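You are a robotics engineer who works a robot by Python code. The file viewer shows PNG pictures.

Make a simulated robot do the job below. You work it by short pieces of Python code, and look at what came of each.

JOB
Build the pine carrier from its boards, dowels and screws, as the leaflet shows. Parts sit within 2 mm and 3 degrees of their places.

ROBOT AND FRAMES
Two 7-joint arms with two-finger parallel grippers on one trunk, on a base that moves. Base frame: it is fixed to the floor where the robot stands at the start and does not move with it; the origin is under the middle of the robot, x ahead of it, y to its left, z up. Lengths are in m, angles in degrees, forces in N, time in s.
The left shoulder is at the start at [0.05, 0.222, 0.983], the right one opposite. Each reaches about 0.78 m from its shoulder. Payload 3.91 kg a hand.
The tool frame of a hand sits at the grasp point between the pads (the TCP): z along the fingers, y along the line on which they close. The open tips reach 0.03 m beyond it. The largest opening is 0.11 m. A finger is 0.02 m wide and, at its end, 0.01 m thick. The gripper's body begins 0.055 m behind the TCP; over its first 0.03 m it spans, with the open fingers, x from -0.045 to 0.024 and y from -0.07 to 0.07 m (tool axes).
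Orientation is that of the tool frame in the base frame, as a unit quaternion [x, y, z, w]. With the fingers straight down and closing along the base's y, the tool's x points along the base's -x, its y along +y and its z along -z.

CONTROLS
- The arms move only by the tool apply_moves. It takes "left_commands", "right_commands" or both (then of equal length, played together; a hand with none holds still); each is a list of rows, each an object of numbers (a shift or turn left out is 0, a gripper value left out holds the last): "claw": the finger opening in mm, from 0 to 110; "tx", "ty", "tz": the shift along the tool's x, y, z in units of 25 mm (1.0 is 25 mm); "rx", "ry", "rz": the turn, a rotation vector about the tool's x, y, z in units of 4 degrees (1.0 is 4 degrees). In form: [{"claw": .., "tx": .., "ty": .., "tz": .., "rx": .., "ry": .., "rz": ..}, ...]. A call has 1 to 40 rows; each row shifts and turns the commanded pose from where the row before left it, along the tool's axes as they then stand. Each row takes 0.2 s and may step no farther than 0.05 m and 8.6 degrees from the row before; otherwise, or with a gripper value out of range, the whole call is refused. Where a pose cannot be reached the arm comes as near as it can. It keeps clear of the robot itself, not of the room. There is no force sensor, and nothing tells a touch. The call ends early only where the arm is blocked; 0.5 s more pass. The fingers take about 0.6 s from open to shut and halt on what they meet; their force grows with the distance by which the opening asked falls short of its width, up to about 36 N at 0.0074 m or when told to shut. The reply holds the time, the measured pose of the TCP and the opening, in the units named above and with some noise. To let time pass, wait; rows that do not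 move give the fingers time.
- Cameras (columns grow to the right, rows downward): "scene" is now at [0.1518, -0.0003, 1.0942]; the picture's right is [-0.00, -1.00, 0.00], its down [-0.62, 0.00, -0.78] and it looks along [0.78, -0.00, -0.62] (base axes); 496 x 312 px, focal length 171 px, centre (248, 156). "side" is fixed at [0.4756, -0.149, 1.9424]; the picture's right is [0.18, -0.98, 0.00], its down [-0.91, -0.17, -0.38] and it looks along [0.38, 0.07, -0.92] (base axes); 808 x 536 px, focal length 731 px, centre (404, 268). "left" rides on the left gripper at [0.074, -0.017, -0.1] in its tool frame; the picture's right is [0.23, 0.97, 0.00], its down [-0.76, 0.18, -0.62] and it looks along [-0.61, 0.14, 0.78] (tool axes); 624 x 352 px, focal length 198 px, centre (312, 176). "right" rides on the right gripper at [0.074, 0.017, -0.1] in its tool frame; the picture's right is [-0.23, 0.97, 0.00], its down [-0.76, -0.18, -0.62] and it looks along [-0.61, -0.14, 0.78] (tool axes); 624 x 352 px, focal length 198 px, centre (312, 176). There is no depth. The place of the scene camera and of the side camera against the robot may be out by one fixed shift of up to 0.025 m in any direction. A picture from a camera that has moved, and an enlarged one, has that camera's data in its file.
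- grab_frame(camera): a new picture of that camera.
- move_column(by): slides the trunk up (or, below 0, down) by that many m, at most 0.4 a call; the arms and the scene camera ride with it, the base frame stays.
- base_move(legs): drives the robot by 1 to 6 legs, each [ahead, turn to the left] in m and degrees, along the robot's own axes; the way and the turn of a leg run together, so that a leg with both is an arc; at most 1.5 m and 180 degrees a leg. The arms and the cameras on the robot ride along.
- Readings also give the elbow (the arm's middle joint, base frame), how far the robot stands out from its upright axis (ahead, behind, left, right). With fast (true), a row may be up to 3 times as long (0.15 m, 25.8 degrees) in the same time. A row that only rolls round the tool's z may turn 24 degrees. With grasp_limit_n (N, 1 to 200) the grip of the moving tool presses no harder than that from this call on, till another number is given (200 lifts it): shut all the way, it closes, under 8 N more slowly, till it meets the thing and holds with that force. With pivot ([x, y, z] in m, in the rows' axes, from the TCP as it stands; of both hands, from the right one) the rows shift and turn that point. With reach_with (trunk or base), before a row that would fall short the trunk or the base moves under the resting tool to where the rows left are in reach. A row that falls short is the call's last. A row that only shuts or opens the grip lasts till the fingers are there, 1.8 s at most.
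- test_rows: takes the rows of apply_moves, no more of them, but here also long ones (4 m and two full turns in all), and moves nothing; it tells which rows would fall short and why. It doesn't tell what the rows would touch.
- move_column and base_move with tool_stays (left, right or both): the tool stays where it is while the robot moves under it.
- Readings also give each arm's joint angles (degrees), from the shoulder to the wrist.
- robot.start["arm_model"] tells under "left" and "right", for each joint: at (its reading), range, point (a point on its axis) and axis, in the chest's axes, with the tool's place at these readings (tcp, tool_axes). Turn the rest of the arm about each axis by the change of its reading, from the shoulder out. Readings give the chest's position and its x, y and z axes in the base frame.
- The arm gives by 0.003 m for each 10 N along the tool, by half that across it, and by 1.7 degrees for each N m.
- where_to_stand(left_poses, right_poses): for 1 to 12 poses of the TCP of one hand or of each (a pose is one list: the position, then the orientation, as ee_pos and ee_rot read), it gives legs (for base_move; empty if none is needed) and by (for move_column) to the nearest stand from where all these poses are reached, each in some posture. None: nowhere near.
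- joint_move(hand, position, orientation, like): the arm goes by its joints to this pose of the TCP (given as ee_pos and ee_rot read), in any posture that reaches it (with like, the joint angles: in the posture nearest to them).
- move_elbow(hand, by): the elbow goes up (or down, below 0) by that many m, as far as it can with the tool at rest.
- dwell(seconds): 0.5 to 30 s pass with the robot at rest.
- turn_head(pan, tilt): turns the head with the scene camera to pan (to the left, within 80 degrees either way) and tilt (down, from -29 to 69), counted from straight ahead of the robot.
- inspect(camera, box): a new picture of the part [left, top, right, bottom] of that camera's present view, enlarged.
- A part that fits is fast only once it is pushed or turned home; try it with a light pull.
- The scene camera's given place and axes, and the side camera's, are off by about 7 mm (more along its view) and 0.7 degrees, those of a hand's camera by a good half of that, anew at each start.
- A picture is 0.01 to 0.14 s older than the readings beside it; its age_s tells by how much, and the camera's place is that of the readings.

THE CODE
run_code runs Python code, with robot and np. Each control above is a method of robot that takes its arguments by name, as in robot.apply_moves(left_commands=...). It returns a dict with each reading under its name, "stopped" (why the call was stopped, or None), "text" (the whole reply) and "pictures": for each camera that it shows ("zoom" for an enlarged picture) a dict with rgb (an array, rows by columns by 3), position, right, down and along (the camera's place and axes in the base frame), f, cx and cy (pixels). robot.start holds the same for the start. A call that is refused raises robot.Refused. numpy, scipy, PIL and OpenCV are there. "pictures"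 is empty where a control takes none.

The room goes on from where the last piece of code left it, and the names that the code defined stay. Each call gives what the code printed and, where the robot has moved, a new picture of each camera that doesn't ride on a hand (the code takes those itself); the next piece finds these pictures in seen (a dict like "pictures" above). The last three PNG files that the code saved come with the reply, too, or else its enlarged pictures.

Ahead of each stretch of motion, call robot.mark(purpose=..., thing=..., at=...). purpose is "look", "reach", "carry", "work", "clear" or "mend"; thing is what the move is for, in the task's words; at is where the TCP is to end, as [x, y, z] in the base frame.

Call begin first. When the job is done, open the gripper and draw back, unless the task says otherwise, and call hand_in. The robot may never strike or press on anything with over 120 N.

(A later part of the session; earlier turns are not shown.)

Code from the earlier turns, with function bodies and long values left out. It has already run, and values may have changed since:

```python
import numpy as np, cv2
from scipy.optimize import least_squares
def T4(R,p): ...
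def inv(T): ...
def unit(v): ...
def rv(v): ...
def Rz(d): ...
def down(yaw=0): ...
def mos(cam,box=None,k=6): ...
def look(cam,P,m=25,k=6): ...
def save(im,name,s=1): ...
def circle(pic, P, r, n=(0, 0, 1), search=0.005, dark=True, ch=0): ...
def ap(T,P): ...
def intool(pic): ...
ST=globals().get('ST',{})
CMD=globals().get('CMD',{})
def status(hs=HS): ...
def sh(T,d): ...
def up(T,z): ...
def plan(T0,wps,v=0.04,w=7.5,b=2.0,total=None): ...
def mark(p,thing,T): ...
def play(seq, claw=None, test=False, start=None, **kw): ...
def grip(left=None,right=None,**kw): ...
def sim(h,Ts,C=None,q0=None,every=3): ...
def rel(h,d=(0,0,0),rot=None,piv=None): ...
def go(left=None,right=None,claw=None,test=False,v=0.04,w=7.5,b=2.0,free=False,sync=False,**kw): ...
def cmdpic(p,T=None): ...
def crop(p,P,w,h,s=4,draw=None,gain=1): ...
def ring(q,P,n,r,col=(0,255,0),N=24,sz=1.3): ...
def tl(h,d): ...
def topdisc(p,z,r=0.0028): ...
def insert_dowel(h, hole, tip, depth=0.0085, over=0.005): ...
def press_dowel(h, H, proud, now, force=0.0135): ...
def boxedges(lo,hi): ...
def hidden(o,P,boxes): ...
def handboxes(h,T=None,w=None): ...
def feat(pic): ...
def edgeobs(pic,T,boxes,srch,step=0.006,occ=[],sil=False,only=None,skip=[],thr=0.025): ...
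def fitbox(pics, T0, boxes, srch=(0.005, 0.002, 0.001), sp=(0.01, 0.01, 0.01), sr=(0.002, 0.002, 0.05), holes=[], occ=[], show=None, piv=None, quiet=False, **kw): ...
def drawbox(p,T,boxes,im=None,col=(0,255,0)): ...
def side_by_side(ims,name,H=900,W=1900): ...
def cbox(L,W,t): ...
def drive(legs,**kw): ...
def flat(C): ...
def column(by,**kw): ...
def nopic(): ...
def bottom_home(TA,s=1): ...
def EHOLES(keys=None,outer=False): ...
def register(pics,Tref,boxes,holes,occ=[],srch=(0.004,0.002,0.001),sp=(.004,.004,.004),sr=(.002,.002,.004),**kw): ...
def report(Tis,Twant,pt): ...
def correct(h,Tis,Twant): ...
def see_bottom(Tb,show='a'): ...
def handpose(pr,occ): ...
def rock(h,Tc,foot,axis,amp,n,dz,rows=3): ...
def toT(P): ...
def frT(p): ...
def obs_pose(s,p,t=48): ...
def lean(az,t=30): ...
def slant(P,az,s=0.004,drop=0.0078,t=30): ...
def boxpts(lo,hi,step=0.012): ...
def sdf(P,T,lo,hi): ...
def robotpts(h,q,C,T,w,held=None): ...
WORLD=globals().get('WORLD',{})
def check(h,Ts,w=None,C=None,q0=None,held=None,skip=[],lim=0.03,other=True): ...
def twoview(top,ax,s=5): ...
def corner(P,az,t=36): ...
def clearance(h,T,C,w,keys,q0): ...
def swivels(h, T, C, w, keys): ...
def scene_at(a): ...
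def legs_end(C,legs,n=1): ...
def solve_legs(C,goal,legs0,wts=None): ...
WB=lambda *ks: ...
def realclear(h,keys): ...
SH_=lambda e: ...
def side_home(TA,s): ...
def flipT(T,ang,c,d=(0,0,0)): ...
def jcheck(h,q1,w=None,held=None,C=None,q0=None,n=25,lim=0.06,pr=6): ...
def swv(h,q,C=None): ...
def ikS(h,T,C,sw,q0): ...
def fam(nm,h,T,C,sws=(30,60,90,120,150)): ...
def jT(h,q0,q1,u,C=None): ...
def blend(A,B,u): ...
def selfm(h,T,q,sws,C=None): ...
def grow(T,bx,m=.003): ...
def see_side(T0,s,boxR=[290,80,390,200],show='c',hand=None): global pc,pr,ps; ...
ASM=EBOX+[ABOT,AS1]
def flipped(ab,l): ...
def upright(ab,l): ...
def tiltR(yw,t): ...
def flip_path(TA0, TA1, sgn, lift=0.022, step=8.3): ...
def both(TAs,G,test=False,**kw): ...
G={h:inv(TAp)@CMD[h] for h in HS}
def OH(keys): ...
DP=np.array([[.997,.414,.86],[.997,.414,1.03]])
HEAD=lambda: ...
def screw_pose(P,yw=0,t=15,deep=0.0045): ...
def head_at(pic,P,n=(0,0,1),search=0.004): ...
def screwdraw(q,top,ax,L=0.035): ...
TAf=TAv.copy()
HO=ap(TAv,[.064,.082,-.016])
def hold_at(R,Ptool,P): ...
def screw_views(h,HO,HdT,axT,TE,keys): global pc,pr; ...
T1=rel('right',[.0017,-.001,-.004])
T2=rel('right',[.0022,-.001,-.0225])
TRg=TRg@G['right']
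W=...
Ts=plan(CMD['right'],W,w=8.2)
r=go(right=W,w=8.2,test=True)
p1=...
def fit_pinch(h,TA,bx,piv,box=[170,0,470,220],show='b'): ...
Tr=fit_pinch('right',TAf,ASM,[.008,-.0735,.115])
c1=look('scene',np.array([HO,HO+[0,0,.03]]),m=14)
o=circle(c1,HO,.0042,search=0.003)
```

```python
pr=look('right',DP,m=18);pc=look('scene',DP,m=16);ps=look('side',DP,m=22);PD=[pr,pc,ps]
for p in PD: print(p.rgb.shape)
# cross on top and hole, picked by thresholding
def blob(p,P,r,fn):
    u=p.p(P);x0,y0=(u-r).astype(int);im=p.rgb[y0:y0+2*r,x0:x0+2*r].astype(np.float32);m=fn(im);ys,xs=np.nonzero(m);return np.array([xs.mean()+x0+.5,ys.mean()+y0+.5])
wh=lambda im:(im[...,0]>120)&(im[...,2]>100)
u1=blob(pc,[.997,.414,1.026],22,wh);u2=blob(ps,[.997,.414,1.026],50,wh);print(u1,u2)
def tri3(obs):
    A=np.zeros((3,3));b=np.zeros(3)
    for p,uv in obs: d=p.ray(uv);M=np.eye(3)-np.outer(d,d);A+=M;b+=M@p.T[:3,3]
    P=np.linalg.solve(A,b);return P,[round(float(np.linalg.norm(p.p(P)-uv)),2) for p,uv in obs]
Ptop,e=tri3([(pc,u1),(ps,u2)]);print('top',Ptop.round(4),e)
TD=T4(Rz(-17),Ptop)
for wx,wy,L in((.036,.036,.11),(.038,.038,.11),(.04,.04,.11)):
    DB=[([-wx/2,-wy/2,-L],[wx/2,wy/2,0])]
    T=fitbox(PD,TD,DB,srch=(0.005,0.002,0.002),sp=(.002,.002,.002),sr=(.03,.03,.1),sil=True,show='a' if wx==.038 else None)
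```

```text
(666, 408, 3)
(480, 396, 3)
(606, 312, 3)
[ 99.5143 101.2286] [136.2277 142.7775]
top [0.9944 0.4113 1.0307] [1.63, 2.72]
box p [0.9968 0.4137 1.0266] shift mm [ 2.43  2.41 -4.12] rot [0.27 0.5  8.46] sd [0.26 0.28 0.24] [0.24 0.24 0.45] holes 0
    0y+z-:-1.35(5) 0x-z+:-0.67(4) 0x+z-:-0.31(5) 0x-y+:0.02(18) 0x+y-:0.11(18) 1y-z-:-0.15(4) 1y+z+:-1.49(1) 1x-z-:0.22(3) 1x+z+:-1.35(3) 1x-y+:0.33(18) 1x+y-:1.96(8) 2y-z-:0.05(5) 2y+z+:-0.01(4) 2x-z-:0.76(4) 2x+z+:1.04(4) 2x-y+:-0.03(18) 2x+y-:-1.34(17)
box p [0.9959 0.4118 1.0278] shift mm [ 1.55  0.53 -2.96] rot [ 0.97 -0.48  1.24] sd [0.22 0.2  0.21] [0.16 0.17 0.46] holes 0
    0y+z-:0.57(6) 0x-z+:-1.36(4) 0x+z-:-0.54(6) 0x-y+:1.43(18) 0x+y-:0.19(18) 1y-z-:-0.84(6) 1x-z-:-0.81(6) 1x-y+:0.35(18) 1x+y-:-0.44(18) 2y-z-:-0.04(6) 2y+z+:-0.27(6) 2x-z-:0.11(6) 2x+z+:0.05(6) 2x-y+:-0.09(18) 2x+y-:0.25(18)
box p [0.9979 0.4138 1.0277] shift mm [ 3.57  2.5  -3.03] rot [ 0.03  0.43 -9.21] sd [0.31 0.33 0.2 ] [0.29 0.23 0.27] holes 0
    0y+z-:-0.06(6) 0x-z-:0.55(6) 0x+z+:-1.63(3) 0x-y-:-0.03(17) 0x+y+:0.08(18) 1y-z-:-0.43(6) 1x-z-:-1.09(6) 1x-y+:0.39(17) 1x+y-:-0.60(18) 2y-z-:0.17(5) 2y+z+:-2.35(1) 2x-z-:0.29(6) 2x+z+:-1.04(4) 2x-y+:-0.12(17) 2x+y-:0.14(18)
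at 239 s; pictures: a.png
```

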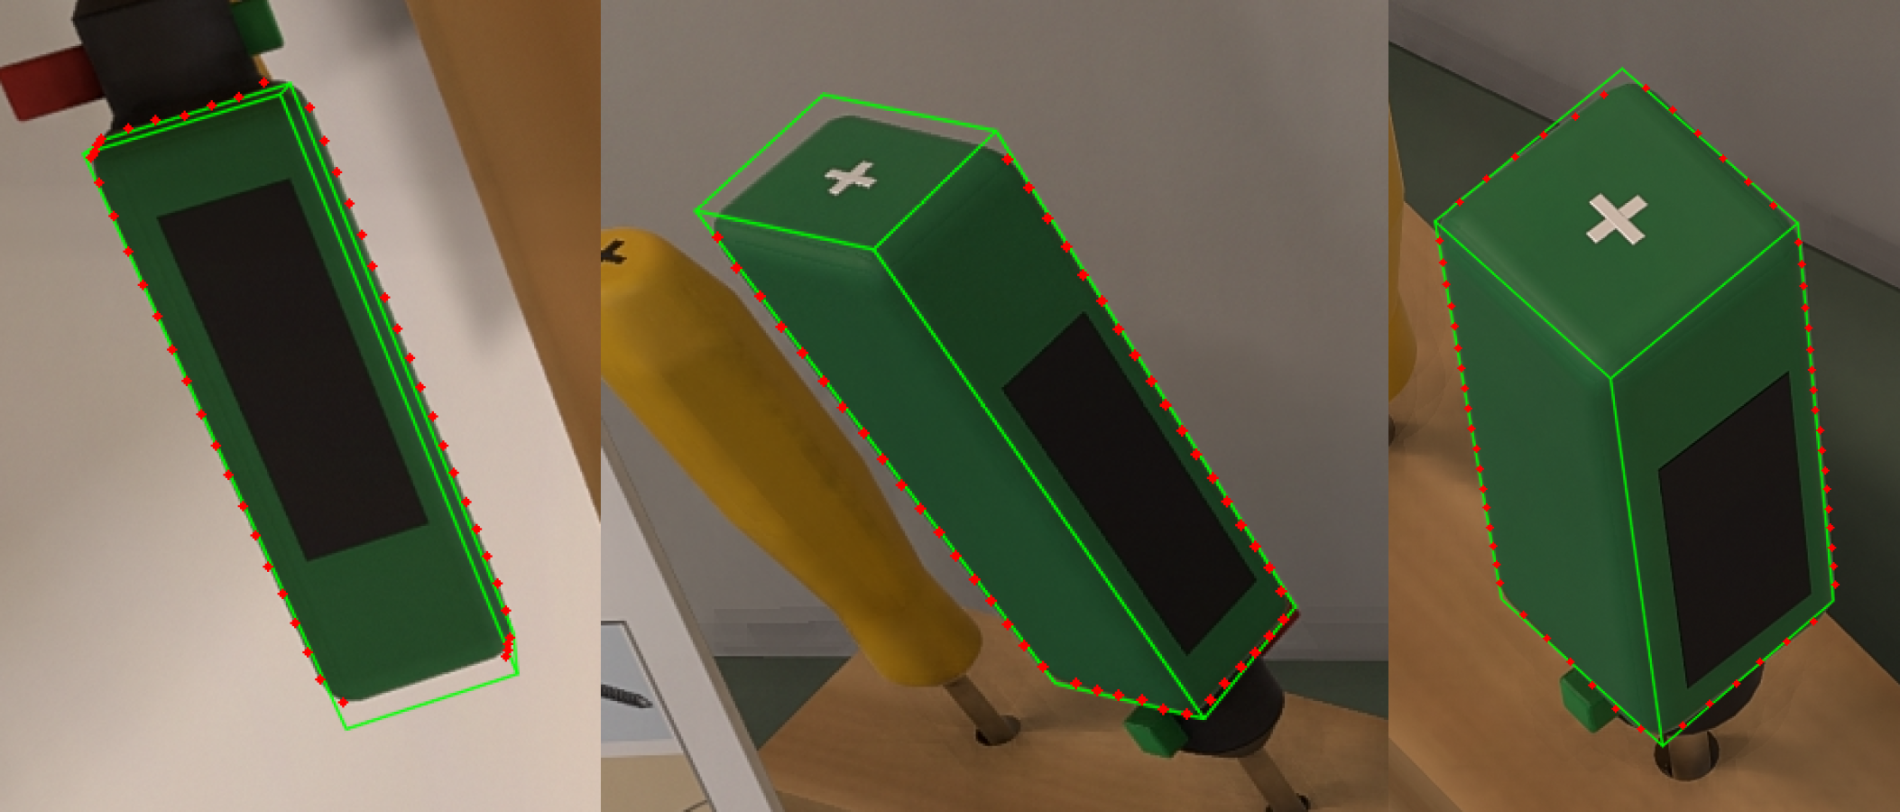

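```python
def quad(p,P):
    f=p.rgb.astype(np.float32);m=((f[...,1]-f[...,0]<4)&(f.sum(2)<150)).astype(np.uint8);m=cv2.morphologyEx(m,cv2.MORPH_OPEN,np.ones((3,3)))
    n,lab=cv2.connectedComponents(m);u=p.p(P).astype(int);c=max(cv2.findContours((lab==lab[u[1],u[0]]).astype(np.uint8),cv2.RETR_EXTERNAL,cv2.CHAIN_APPROX_NONE)[0],key=len)[:,0].astype(float)
    q=cv2.approxPolyDP(c.astype(np.float32),5,True)[:,0]+.5;return q
TD=T4(Rz(-17),[.996,.413,1.025]);Qs=[]
nom=ap(TD,np.array([[-.013,-.02,-.027],[.013,-.02,-.027],[.013,-.02,-.095],[-.013,-.02,-.095]]))
for p in PD:
    q=quad(p,nom.mean(0));u=p.p(nom);q=np.array([q[np.linalg.norm(q-x,axis=1).argmin()] for x in u]);Qs.append(q);print((q-u).round(1).tolist())
PC=[]
for i in range(4): P,e=tri3([(p,q[i]) for p,q in zip(PD,Qs)]);PC.append(P);print(P.round(4),e)
PC=np.array(PC);ex=unit(PC[1]-PC[0]+PC[2]-PC[3]);ez=unit(PC[0]-PC[3]+PC[1]-PC[2]);print('yaw',np.degrees(np.arctan2(ex[1],ex[0])),'axis',ez.round(4),'size',np.linalg.norm(PC[1]-PC[0]),np.linalg.norm(PC[0]-PC[3]))
cp=PC.mean(0);ey=np.cross(ez,ex);print('pad centre',cp.round(4),'top-pad along y',(Ptop-cp)@ey,(Ptop-cp)@ex)
for p in (pc,ps):
    for z in(1.024,1.026,1.028): print(p.cam,z,((p.onz(u1 if p is pc else u2,z)-cp)@np.array([ex,ey,ez]).T*1e3).round(1))
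oh=[circle(p,[.997,.414,.870],.005,search=0.004) for p in(pc,ps)];print([(o[0].round(4),round(o[1]*1e3,2),o[2]) for o in oh if o]);nopic()
```

```text
[[-6.4, -12.9], [-0.1, -11.4], [5.6, 4.2], [-0.2, 2.5]]
[[6.7, 6.6], [2.9, 9.2], [-3.0, -3.6], [0.4, -5.0]]
[[5.7, 4.6], [4.7, 10.3], [1.2, -1.4], [2.0, -6.7]]
[0.9792 0.398  0.9931] [2.22, 1.14, 2.6]
[1.0014 0.3899 0.9941] [2.31, 1.73, 5.82]
[1.0017 0.3897 0.9323] [2.01, 1.33, 2.22]
[0.979  0.3976 0.9312] [2.28, 1.57, 0.78]
yaw -19.707225940895057 axis [-0.0012  0.0049  1.    ] size 0.023693937290446606 0.061857486873852396
pad centre [0.9903 0.3938 0.9627] top-pad along y 0.017558477536059047 0.000930072312111905
scene 1.024 [ 7.5 30.  61.4]
scene 1.026 [ 5.4 26.4 63.4]
scene 1.028 [ 3.3 22.8 65.4]
side 1.024 [ 3.6 21.1 61.4]
side 1.026 [ 3.  20.  63.4]
side 1.028 [ 2.4 18.8 65.4]
[(array([0.9948, 0.4136, 0.87  ]), np.float64(5.39), np.float64(0.8055555555555556)), (array([0.9959, 0.4138, 0.87  ]), np.float64(5.42), np.float64(0.8055555555555556))]
at 239 s; pictures: none, as the robot has not moved
```

```python
TDr=T4(Rz(-19.3),[.9965,.4125,1.027])
TDg=T4(down(-19.3),[.9965,.4125,0.979])
L0=CMD['left'].copy()
W=[(T4(rv([18,0,0])@L0[:3,:3],L0[:3,3]+[0,.035,.012]),0.02),T4(rv([55,0,0])@L0[:3,:3],[0.77,0.20,1.02]),T4(down(-55),[0.87,0.29,1.13]),up(TDg,0.135),(up(TDg,0.09),0.02)]
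Ts=plan(L0,W,w=8.2);check('left',Ts,w=0.102,lim=0.06);sim('left',Ts,every=4)
r=go(left=W,w=8.2,test=True)
q=ikS('left',TDg,ST['C'],90,[86,37,-89,46,89,-87,-7])[0];check('left',[up(TDg,z) for z in np.linspace(.09,0,6)],w=0.056,q0=q,lim=0.06)
for sw in(60,90,120,150):
    q=ikS('left',TDg,ST['C'],sw,q)[0];print(sw,q.round(),{k:round(1e3*min((sdf(P,*WORLD['leaflet'][:1],lo,hi)-r).min() for lo,hi in WORLD['leaflet'][1])) for k,(P,r) in robotpts('left',q,ST['C'],TDg,0.056).items()})
nopic()
```

```text
left 22 rows, end q [ 92.  38. -89.  44.  90. -93. -13.] limit margin 17 err 0.000 | fore-leaflet 40@0, wrist-leaflet 32@0, cam-table 40@0, fing-asm 7@0, fing-leaflet 59@14, fing-drivers 27@21
   0 [  0.  26. -14.  97. 113. -74. -89.] err 0.000 elb [0.48 0.38 0.97]
   4 [  9.  45. -19. 115.  97. -71. -62.] err 0.000 elb [0.51 0.47 1.03]
   8 [ 44.  59. -42. 120.  91. -83. -32.] err 0.000 elb [0.59 0.51 1.13]
   12 [ 89.  55. -77. 104.  95. -97. -12.] err 0.000 elb [0.65 0.49 1.24]
   16 [102.  46. -95.  68.  96. -96. -10.] err 0.000 elb [0.68 0.46 1.28]
   20 [ 93.  37. -90.  44.  91. -93. -13.] err 0.000 elb [0.71 0.43 1.25]
   21 [ 92.  38. -89.  44.  90. -93. -13.] err 0.000 elb [0.71 0.43 1.25]
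22 rows: every row is in reach
left 6 rows, end q [ 80.  36. -83.  42.  84. -85. -14.] limit margin 22 err 0.000 | fing-drivers 3@3, body-drivers -3@5, cam-leaflet 18@5, wrist-drivers 30@5, cam-drivers 57@5
60 [  94.   34. -123.   42.  116.  -73.  -16.] {'upper': 188, 'fore': 95, 'wrist': 80, 'body': 73, 'cam': 18, 'fing': 94}
90 [ 82.  36. -88.  42.  88. -84. -14.] {'upper': 163, 'fore': 80, 'wrist': 80, 'body': 73, 'cam': 18, 'fing': 94}
120 [ 70.  33. -53.  42.  60. -94. -17.] {'upper': 142, 'fore': 63, 'wrist': 80, 'body': 73, 'cam': 18, 'fing': 94}
150 [  63.   24.  -21.   42.   30. -102.  -24.] {'upper': 124, 'fore': 49, 'wrist': 80, 'body': 73, 'cam': 18, 'fing': 94}
at 239 s; pictures: scene, side
```

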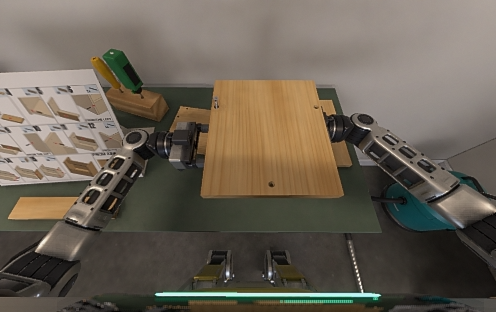

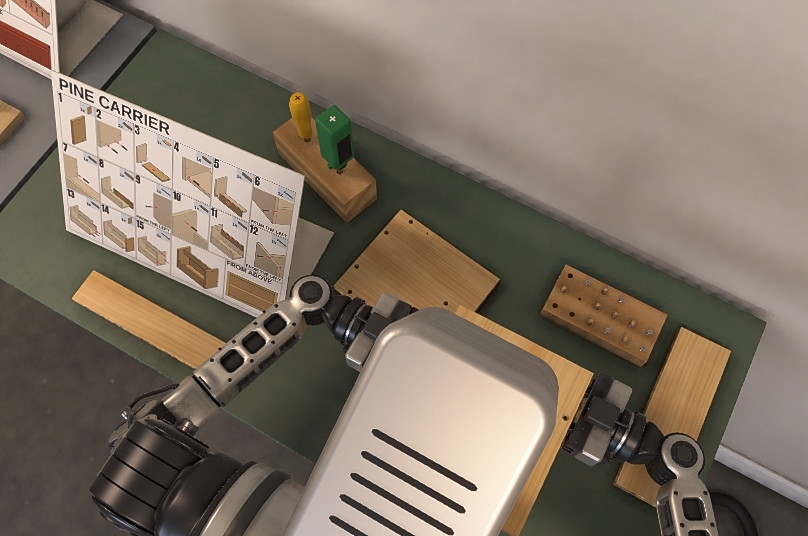

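```python
mark('reach','bottom',rel('right',[.0018,0,0]))
play({'right':[rel('right',[.0018,0,0],rot=[0,0,0.2])]},claw={'right':0});status(['right'])
GLs=L0.copy()
mark('reach','screwdriver',TDg)
play({'left':[L0]+Ts},claw={'left':{0:102,10:58}});status();realclear('left',['leaflet'])
pl=cmdpic(mos('left',[255,60,375,190]));save(pl,'a')
```

```text
right p=[ 0.7956 -0.0403  0.9639] z=[-0.001  1.     0.001] x=[ 0.001  0.001 -1.   ] w=15.8 q=[ 17  39 -38  92 135 -60 -98] | meas-cmd mm [-1.38 -0.64 -1.17] deg [ 0.07 -0.05 -0.12] elb [ 0.545 -0.362  1.012]
t 239.7 chest [0.41  0.038 1.236] yaw -0.1
left p=[0.9939 0.414  1.0697] z=[ 0.     0.004 -1.   ] x=[-0.946  0.325  0.001] w=57.9 q=[ 86  38 -74  45  78 -98 -12] | meas-cmd mm [-2.63  1.47  0.65] deg [ 0.24 -0.01  0.32] elb [0.709 0.424 1.224]
right p=[ 0.7954 -0.0391  0.9638] z=[-0.002  1.     0.003] x=[ 0.004  0.003 -1.   ] w=15.8 q=[ 17  39 -38  92 135 -60 -98] | meas-cmd mm [-1.58  0.53 -1.28] deg [ 0.14 -0.23 -0.07] elb [ 0.544 -0.36   1.011]
t 244.9 chest [0.41  0.037 1.238] yaw -0.1
swivel 106 {'leaflet': 142}
at 246 s; pictures: scene, side, a.png
```

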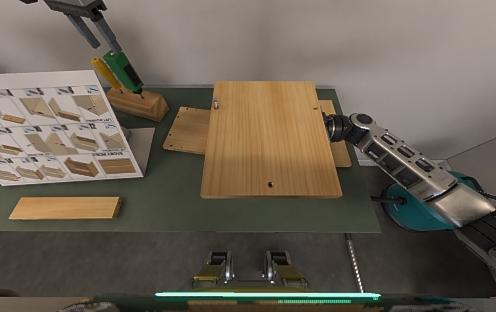

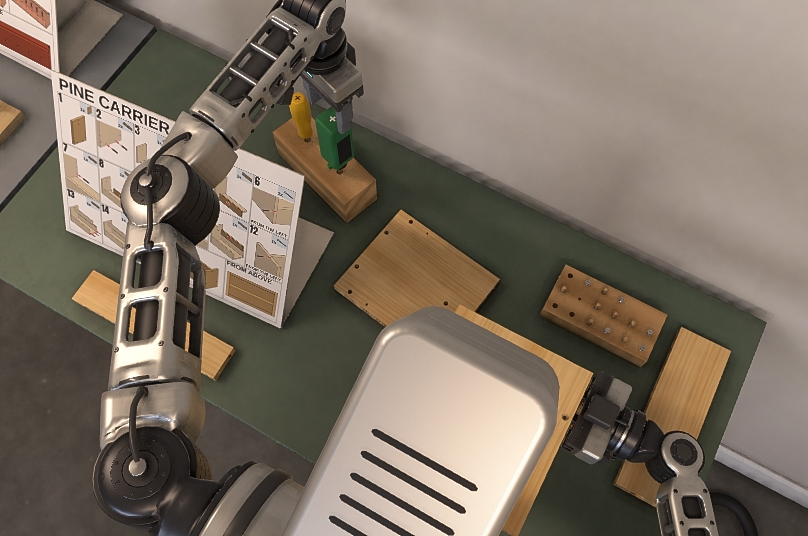

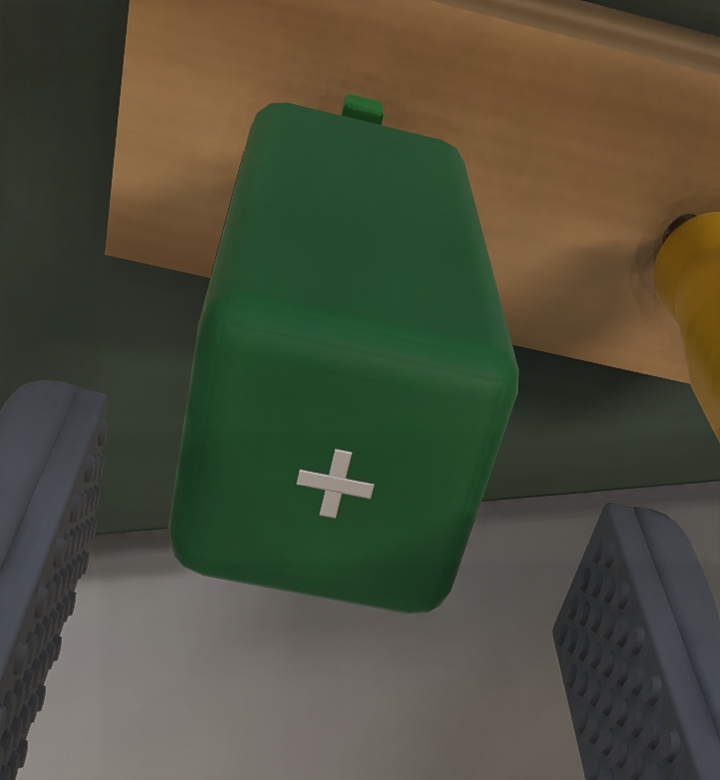

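```python
u=blob(pl,pl.onz([336,484],1.027),50,wh);print(u)
for z in(1.025,1.027,1.029): print(z,((pl.onz(u,z)-TDr[:3,3])@TDr[:3,:3]*1e3).round(2))
r_=pl.rect(pl.onz(u,1.027),TDr[:3,0],TDr[:3,1],.03,.03,.0001);save(r_,'a')
m=wh(r_.astype(np.float32)).astype(np.uint8);ys,xs=np.nonzero(m);print('cross size mm',(xs.max()-xs.min())*.1,(ys.max()-ys.min())*.1)
zc=(xs-xs.mean())+1j*(-(ys-ys.mean()));print('cross turn',np.degrees(np.angle((zc**4).sum()))/4)
r2=ps.rect(ps.onz(u2,1.027),TDr[:3,0],TDr[:3,1],.03,.03,.0001);m=wh(r2.astype(np.float32)).astype(np.uint8);ys,xs=np.nonzero(m);print('cross size mm (side)',(xs.max()-xs.min())*.1,(ys.max()-ys.min())*.1)
save(np.hstack([r_,r2]),'a')
```

```text
[335.4481 483.5326]
1.025 [ 2.75 -0.8  -2.  ]
1.027 [ 1.69 -1.02  0.  ]
1.029 [ 0.63 -1.24  2.  ]
cross size mm 34.800000000000004 34.9
cross turn -41.16387842617037
cross size mm (side) 10.100000000000001 10.100000000000001
at 246 s; pictures: a.png
```

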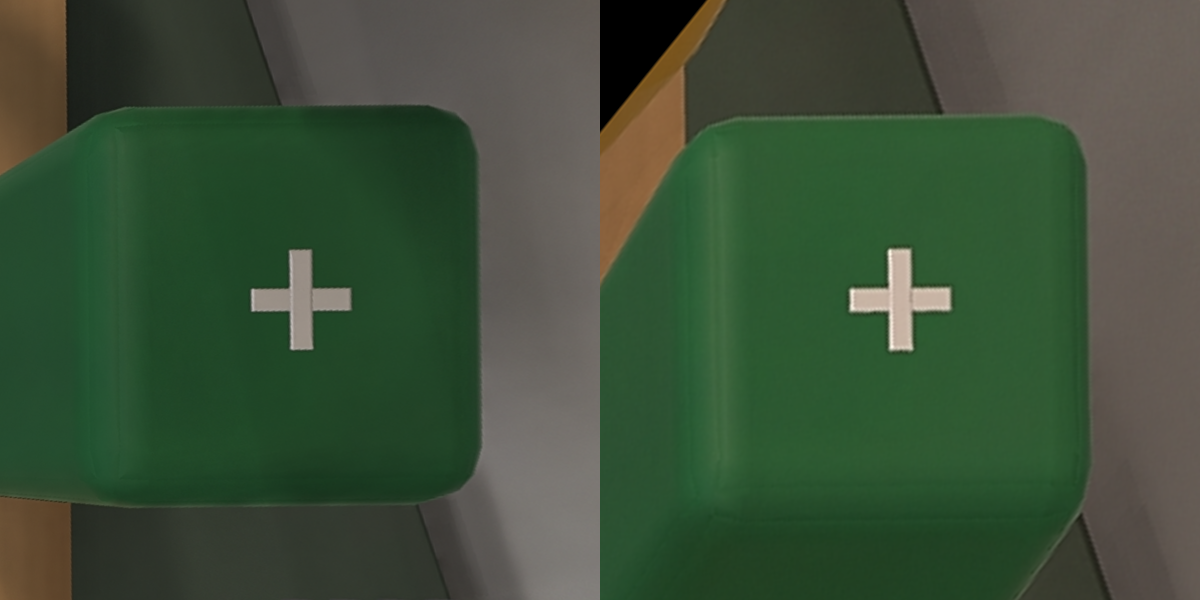

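```python
TDg=T4(down(-19.3),ap(TDr,[.0017,-.001,-.046]))
mark('reach','screwdriver',TDg)
go(left=[(up(TDg,0.06),0.015),(up(TDg,0.01),0.02),(TDg,0.01)],b=1.5)
grip(left=0);status(['left']);TDhome=CMD['left'].copy()
mark('carry','screwdriver',up(TDg,0.075))
go(left=[(up(TDg,0.015),0.008),(up(TDg,0.075),0.02)],b=1.5);status(['left'])
DP2=np.array([[.997,.414,.87],[.997,.414,1.0]])
pr=look('right',DP2,m=18);pc=look('scene',DP2,m=16);ps=look('side',DP2,m=25);pl=mos('left',[265,50,365,150])
side_by_side([pr.rgb[::-1,::-1],pc,ps],'a');save(pl,'b')
```

```text
left p=[0.9955 0.4115 0.9799] z=[-0.     0.004 -1.   ] x=[-0.946  0.325  0.002] w=41.9 q=[ 78  36 -76  42  79 -87 -13] | meas-cmd mm [-2.25  0.51 -1.13] deg [0.25 0.01 0.32] elb [0.709 0.417 1.187]
t 248.7 chest [0.409 0.036 1.236] yaw -0.1
left p=[0.9955 0.4109 1.0551] z=[ 0.     0.006 -1.   ] x=[-0.946  0.326  0.002] w=41.9 q=[ 86  37 -76  45  80 -95 -12] | meas-cmd mm [-2.28 -0.1  -0.91] deg [ 0.32 -0.01  0.3 ] elb [0.706 0.426 1.224]
t 250.7 chest [0.411 0.038 1.238] yaw -0.1
at 251 s; pictures: scene, side, a.png, b.png
```

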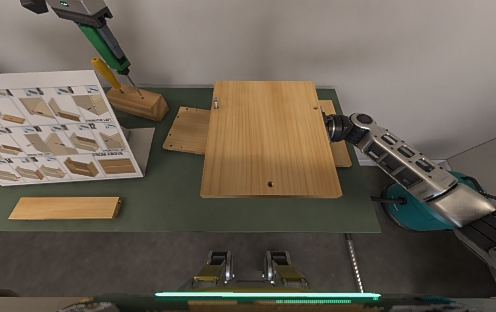

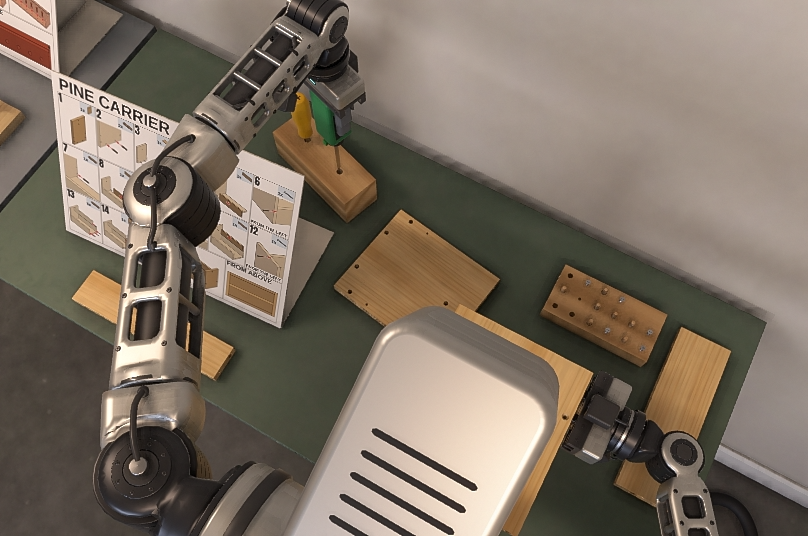

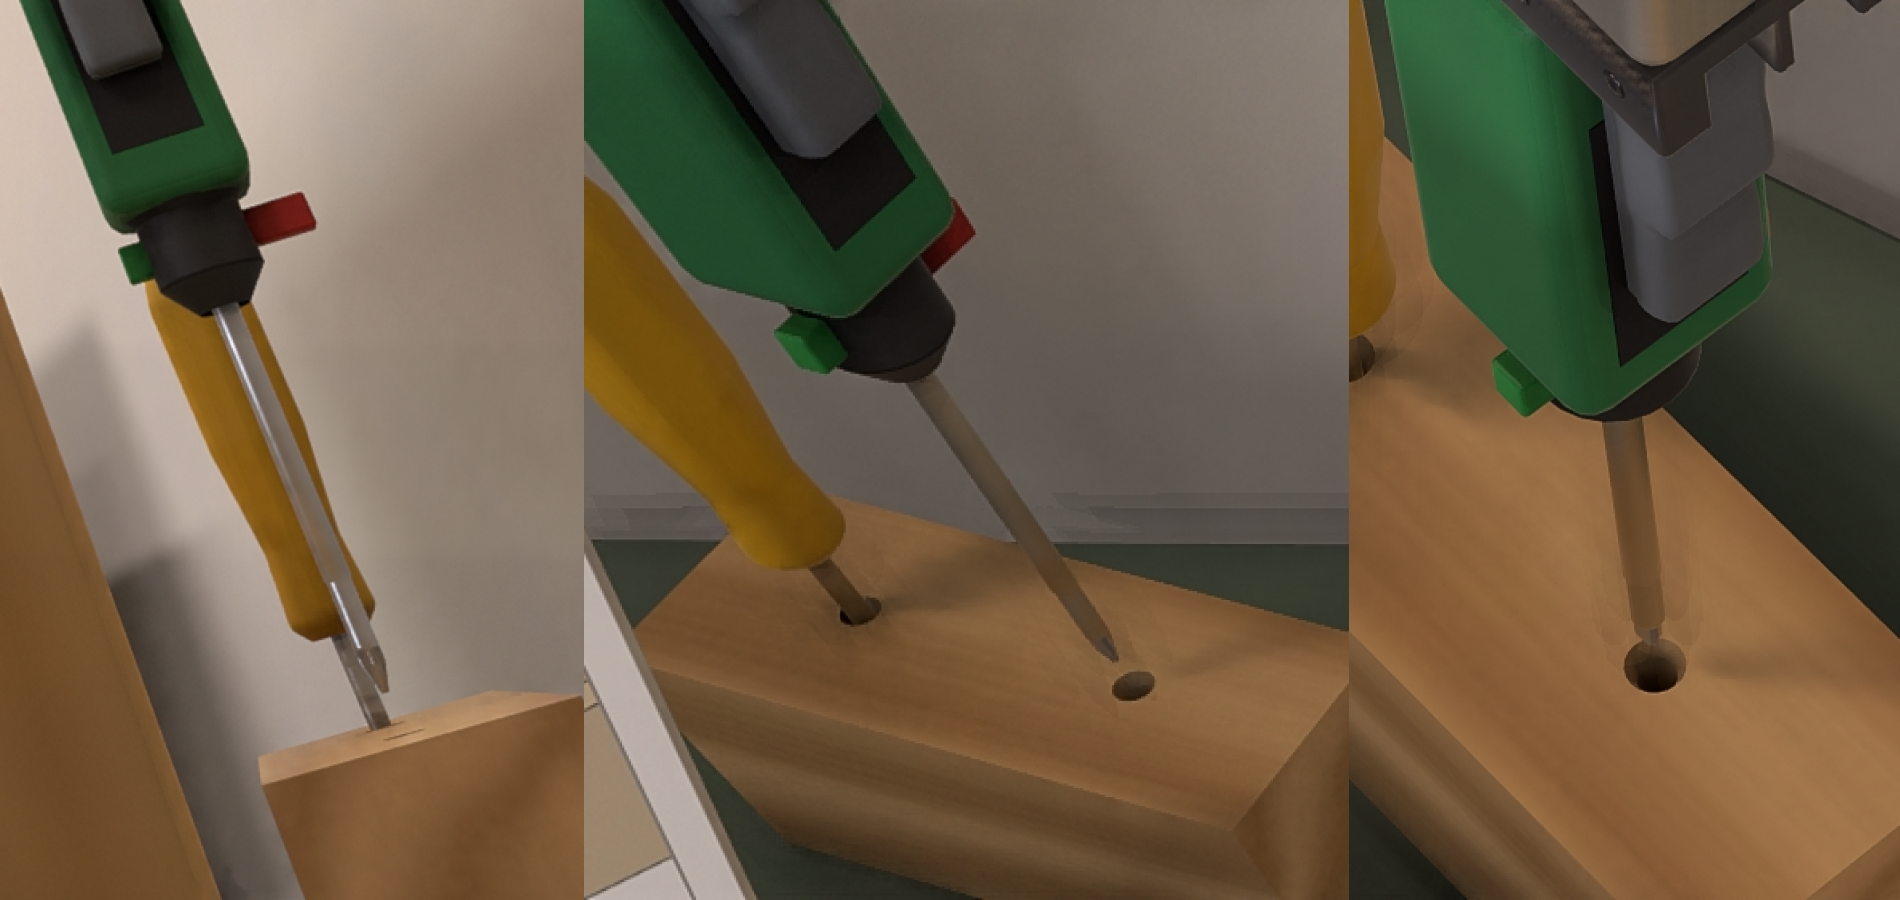

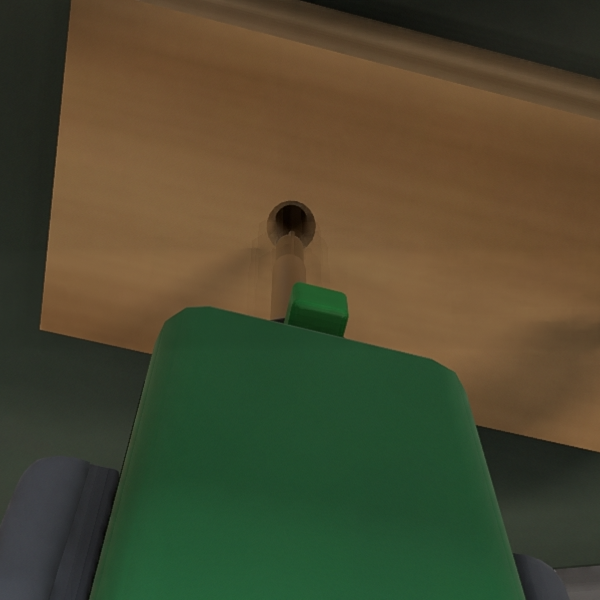

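```python
def dsp(p,uv,flip=False,H=900):
    h_,w_=p.rgb.shape[:2];u=np.array(uv,float)*h_/H;return np.array([w_,h_])-u if flip else u
ob=lambda a_,b_,c_:[(pr,dsp(pr,a_,True)),(pc,dsp(pc,b_)),(ps,dsp(ps,c_))]
Pt,e=tri3(ob((386,691),(533,662),(304,646)));print('tip',Pt.round(4),e)
Ph,e=tri3(ob((404,735),(550,686),(306,665)));print('hole',Ph.round(4),e,'tip-hole',((Pt-Ph)*1e3).round(2))
Pk,e=tri3(ob((226,312),(336,378),(274,400))[:2]);print('chuck end',Pk.round(4),e)
print('tip in tool by readings',ap(inv(ST['left']),Pt).round(4))
plt_=intool(pl)
z=CMD['left'][2,3]-Pt[2]-0.0007
print('by hand cam: tip',plt_.onp([291,232],[0,0,z]).round(4),'hole',circle(plt_,plt_.onp([291,225],[0,0,z+Pt[2]-Ph[2]]),.0054,n=(0,0,-1),search=.002)[:3])
q=crop(plt_,plt_.onp([291,245],[0,0,z]),110,110,8,gain=1.6);save(q,'a')
```

```text
tip [0.9954 0.4137 0.8775] [0.75, 0.58, 1.47]
hole [0.9959 0.4145 0.8688] [1.75, 0.15, 2.11] tip-hole [-0.57 -0.78  8.71]
chuck end [0.9942 0.4118 0.9622] [0.64, 0.54]
tip in tool by readings [0.0008 0.0017 0.1776]
by hand cam: tip [0.0015 0.0004 0.1778] hole (array([0.0002, 0.0007, 0.1865]), np.float64(0.00546146531830826), np.float64(0.75))
at 251 s; pictures: a.png
```

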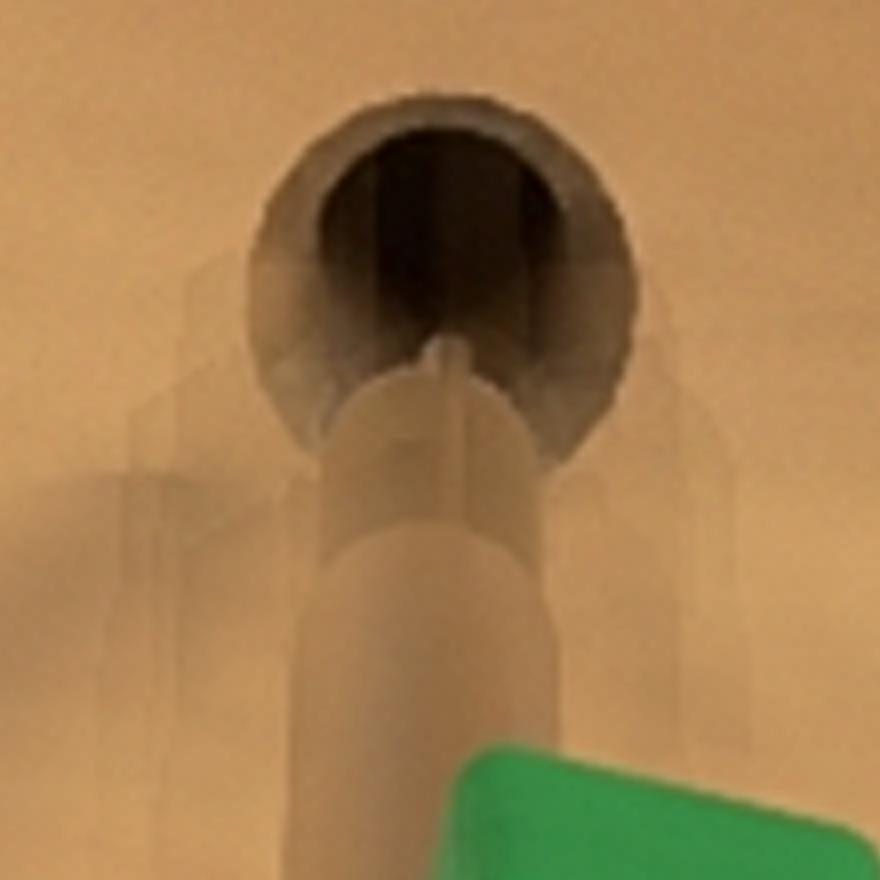

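```python
TIP=np.array([.0009,.0005,.1778]);DRV=(np.eye(4),[([-.021,-.021,-.046],[.021,.021,.065]),([-.035,-.013,.065],[.024,.013,.093]),([-.003,-.003,.093],[.004,.004,.178])])
WORLD['drivers0']=WORLD['drivers'];print(WORLD['drivers'][1])
c1=look('scene',np.array([HO,HO+[0,0,.03]]),m=14);o=circle(c1,HO,.0042,search=0.003);HO=o[0];o1=head_at(c1,HO+[0,0,.0187],search=0.004);print(HO,(o1[0]-HO)*1e3)
HEADP=o1[0]
Td=hold_at(down(65),TIP,HEADP+[0,0,0.005])
W=[T4(down(-10),[0.975,0.32,1.13]),T4(down(25),[0.87,0.20,1.31]),up(Td,0.022),(Td,0.01)]
Ts=plan(CMD['left'],W,w=8.2);del WORLD['drivers0'];check('left',Ts,held=DRV,lim=0.06,skip=['drivers']);sim('left',Ts,every=4)
r=go(left=W+[up(Td,-0.035)],w=8.2,test=True);nopic()
```

```text
[([-0.035, -0.055, 0], [0.035, 0.14, 0.073]), ([-0.026, -0.023, 0.07], [0.026, 0.023, 0.232]), ([-0.016, 0.068, 0.07], [0.016, 0.102, 0.2])]
[0.7386 0.0972 1.0968] [ 0.5929 -1.811  18.7   ]
left 19 rows, end q [135.  25. -94. 100. 133. -98. 141.] limit margin 8 err 0.000 | held-asm 23@18
   0 [ 87.  38. -80.  47.  83. -95. -10.] err 0.000 elb [0.71 0.43 1.23]
   4 [103.  38. -93.  66.  98. -99.  24.] err 0.000 elb [0.7  0.42 1.29]
   8 [ 122.   33.  -99.   76.  114. -105.   60.] err 0.000 elb [0.68 0.41 1.37]
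   12 [ 132.   29.  -97.   88.  127. -105.  106.] err 0.000 elb [0.66 0.38 1.42]
   16 [136.  25. -94.  98. 134. -99. 141.] err 0.000 elb [0.66 0.37 1.44]
   18 [135.  25. -94. 100. 133. -98. 141.] err 0.000 elb [0.66 0.37 1.43]
19 rows: every row is in reach
at 251 s; pictures: scene, side
```

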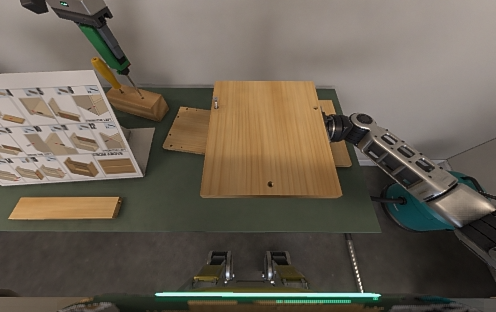

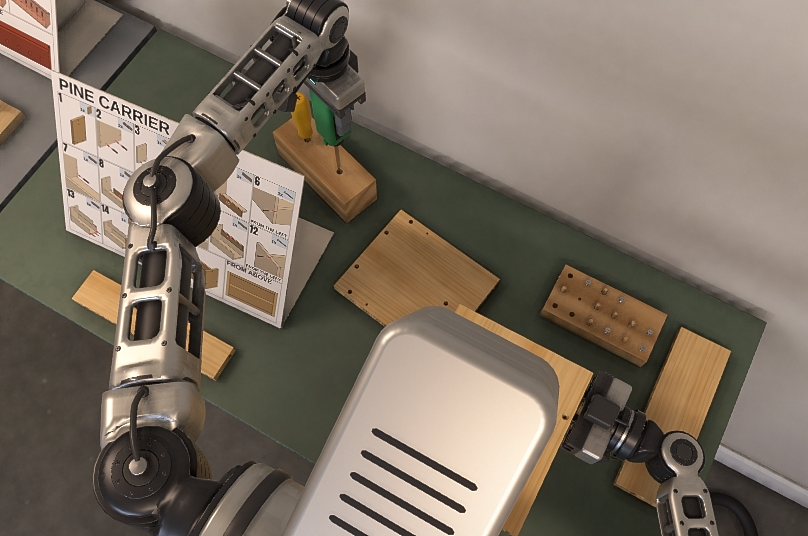

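```python
Td=hold_at(down(-85),TIP,HEADP+[0,0,0.005])
W=[T4(down(-30),[0.975,0.32,1.13]),T4(down(-55),[0.87,0.20,1.31]),up(Td,0.02),(Td,0.01)]
Ts=plan(CMD['left'],W,w=8.2);check('left',Ts,held=DRV,lim=0.06,skip=['drivers'])
r=go(left=W+[up(Td,-0.035)],w=8.2,test=True)
def bit_views(HO,hgt,gain=1.4):
    global pl,pc
    pl=cmdpic(mos('left',[275,55,355,125]));pc=look('scene',np.array([HO,HO+[0,0,.045]]),m=12);tip=ap(CMD['left'],TIP);ims=[]
    for p in(pl,pc):
        q=crop(p,HO+[0,0,hgt*0.7],130,190,6,gain=gain);ring(q,tip,[0,0,1],.0007,(255,0,255),N=8);ring(q,HO,[0,0,1],.0042,(0,200,255));ring(q,HO+[0,0,hgt],[0,0,1],.004,(255,0,0));ims.append(q)
    side_by_side(ims,'a',H=1140)
if 'short' not in r['text']:
    mark('carry','screwdriver',Td);go(left=W,w=8.2);status();bit_views(HO,0.0187)
```

```text
left 18 rows, end q [ 129.   25.  -87.  100.  129. -102.   -5.] limit margin 8 err 0.000 | held-asm 23@17
19 rows: every row is in reach
left p=[0.7372 0.0929 1.2975] z=[-0.002  0.003 -1.   ] x=[-0.091  0.996  0.004] w=41.9 q=[ 133   24  -91   99  132 -100   -7] | meas-cmd mm [-1.56 -1.61 -0.75] deg [0.2  0.1  0.21] elb [0.663 0.362 1.427]
right p=[ 0.7957 -0.0392  0.9638] z=[0.001 1.    0.002] x=[ 0.003  0.002 -1.   ] w=15.8 q=[ 17  39 -38  92 135 -60 -98] | meas-cmd mm [-1.33  0.45 -1.26] deg [ 0.11 -0.16 -0.27] elb [ 0.547 -0.358  1.009]
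t 254.6 chest [0.409 0.037 1.236] yaw -0.1
at 255 s; pictures: scene, side, a.png
```

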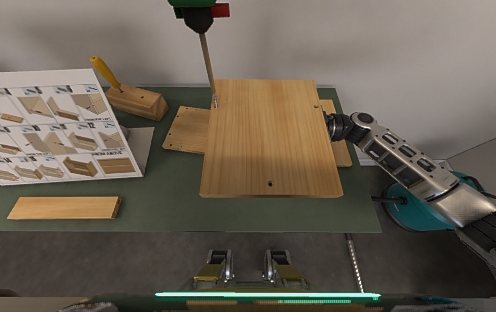

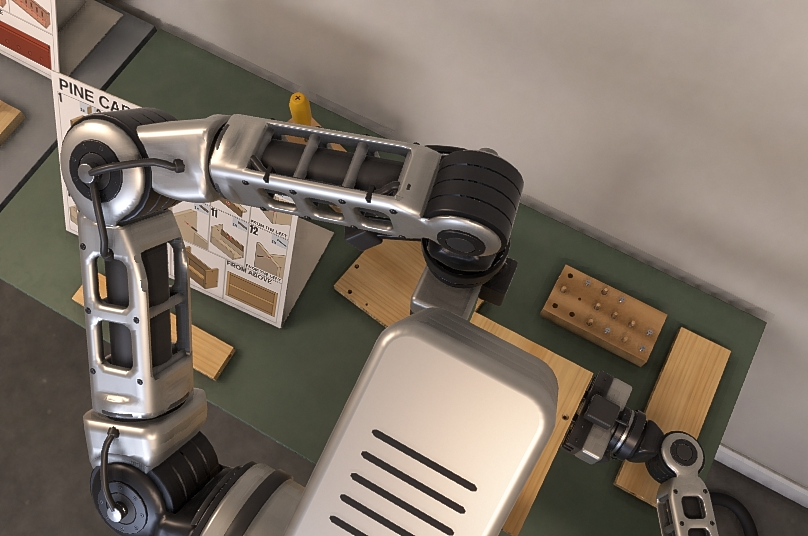

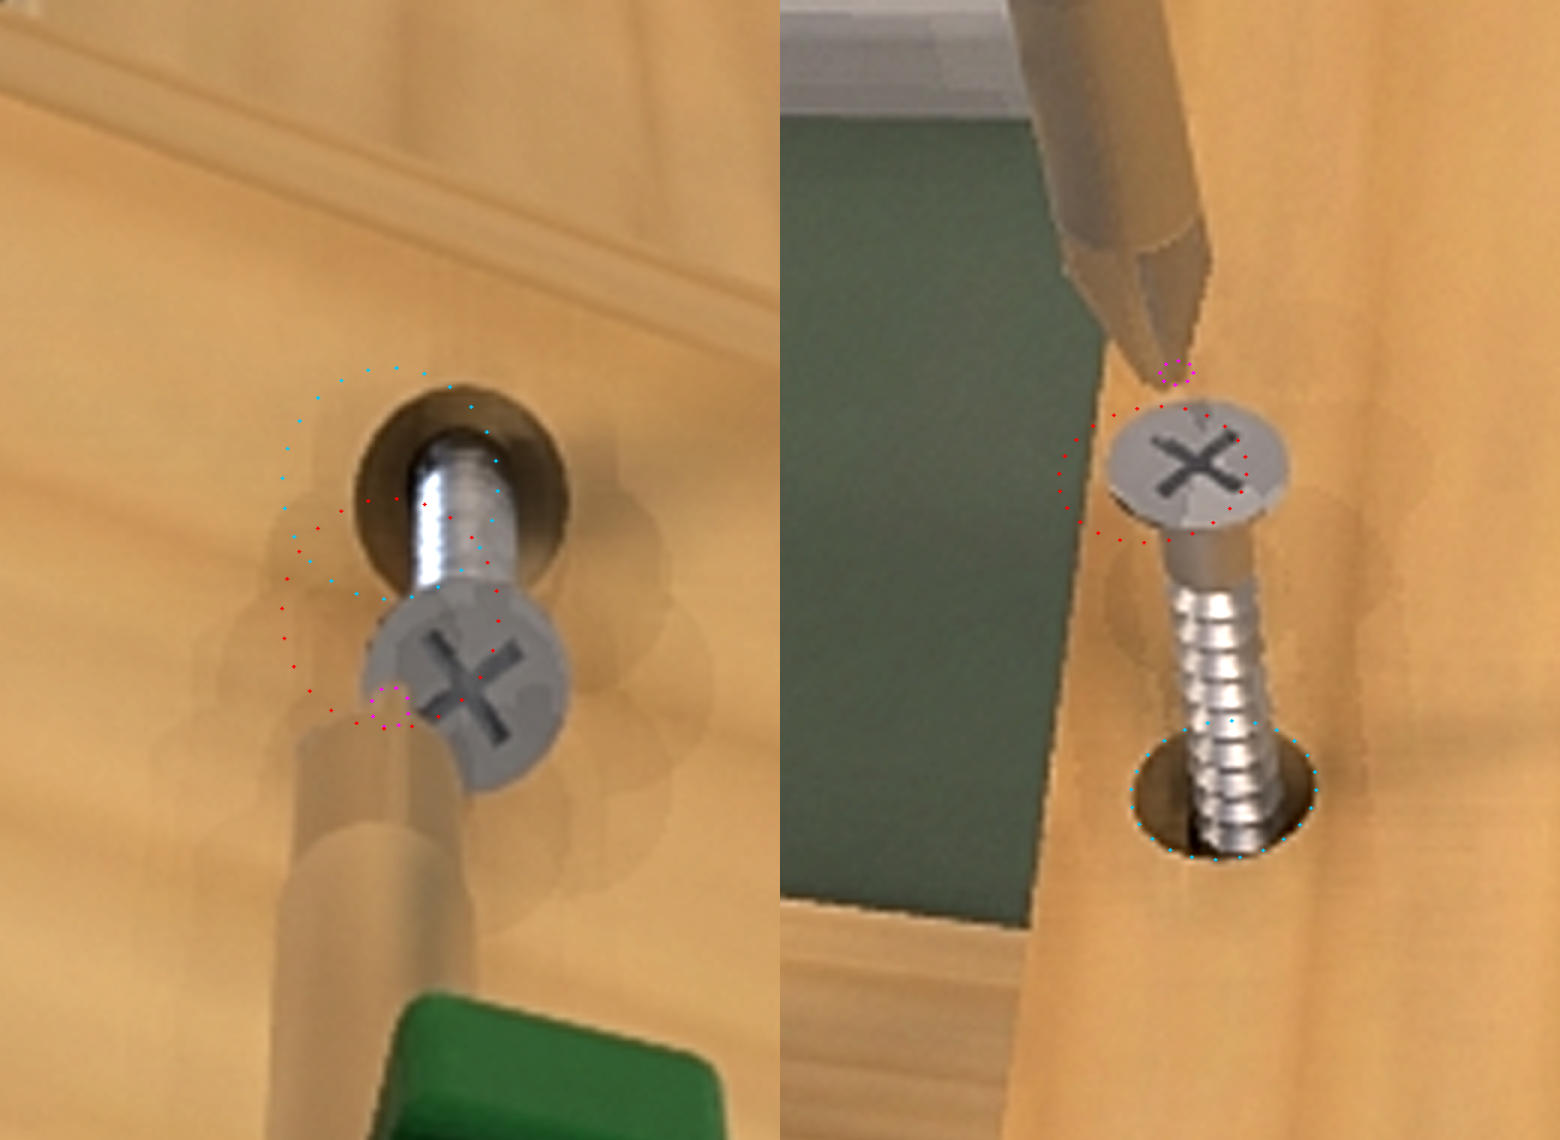

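```python
def relvec(pics,P,uvA,uvB):
    # vector from A to B, A being near P
    def f(d): return np.concatenate([(p.p(P+d)-p.p(P))-(np.array(b,float)-np.array(a,float)) for p,a,b in zip(pics,uvA,uvB)])
    s=least_squares(f,np.zeros(3),x_scale=1e-3);return s.x,s.fun.round(1)
QS=[crop(p,HO+[0,0,0.0187*0.7],130,190,6) for p in(pl,pc)]
tip=ap(CMD['left'],TIP)
d1,e=relvec(QS,tip,[(393,705),(388,378)],[(468,688),(418,463)]);print('tip->head',(d1*1e3).round(2),e)
d2,e=relvec(QS,tip,[(393,705),(388,378)],[(462,500),(444,793)]);print('tip->hole',(d2*1e3).round(2),e)
nopic()
```

```text
tip->head [ 2.96 -0.15 -7.18] [-1.2 -7.   7.7 -4.6]
tip->hole [  2.25   1.69 -26.24] [-1.3 -7.   7.9 -4.7]
at 255 s; pictures: none, as the robot has not moved
```

```python
Tc0=rel('left',d1);Tax=rel('left',d2)   # point on the head; point at the hole's centre on the surface
mark('work','screw',Tax)
go(left=[(up(Tc0,0.002),0.003),(up(Tc0,-0.003),0.002)],b=1.5);status(['left']);bit_views(HO,0.019)
```

```text
left p=[0.7405 0.0935 1.2889] z=[ 0.     0.005 -1.   ] x=[-0.092  0.996  0.005] w=41.9 q=[132  25 -91 100 131 -99  -7] | meas-cmd mm [-1.27 -0.86  0.83] deg [ 0.27 -0.02  0.28] elb [0.668 0.363 1.421]
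t 256.1 chest [0.409 0.036 1.236] yaw -0.1
at 256 s; pictures: scene, side, a.png
```

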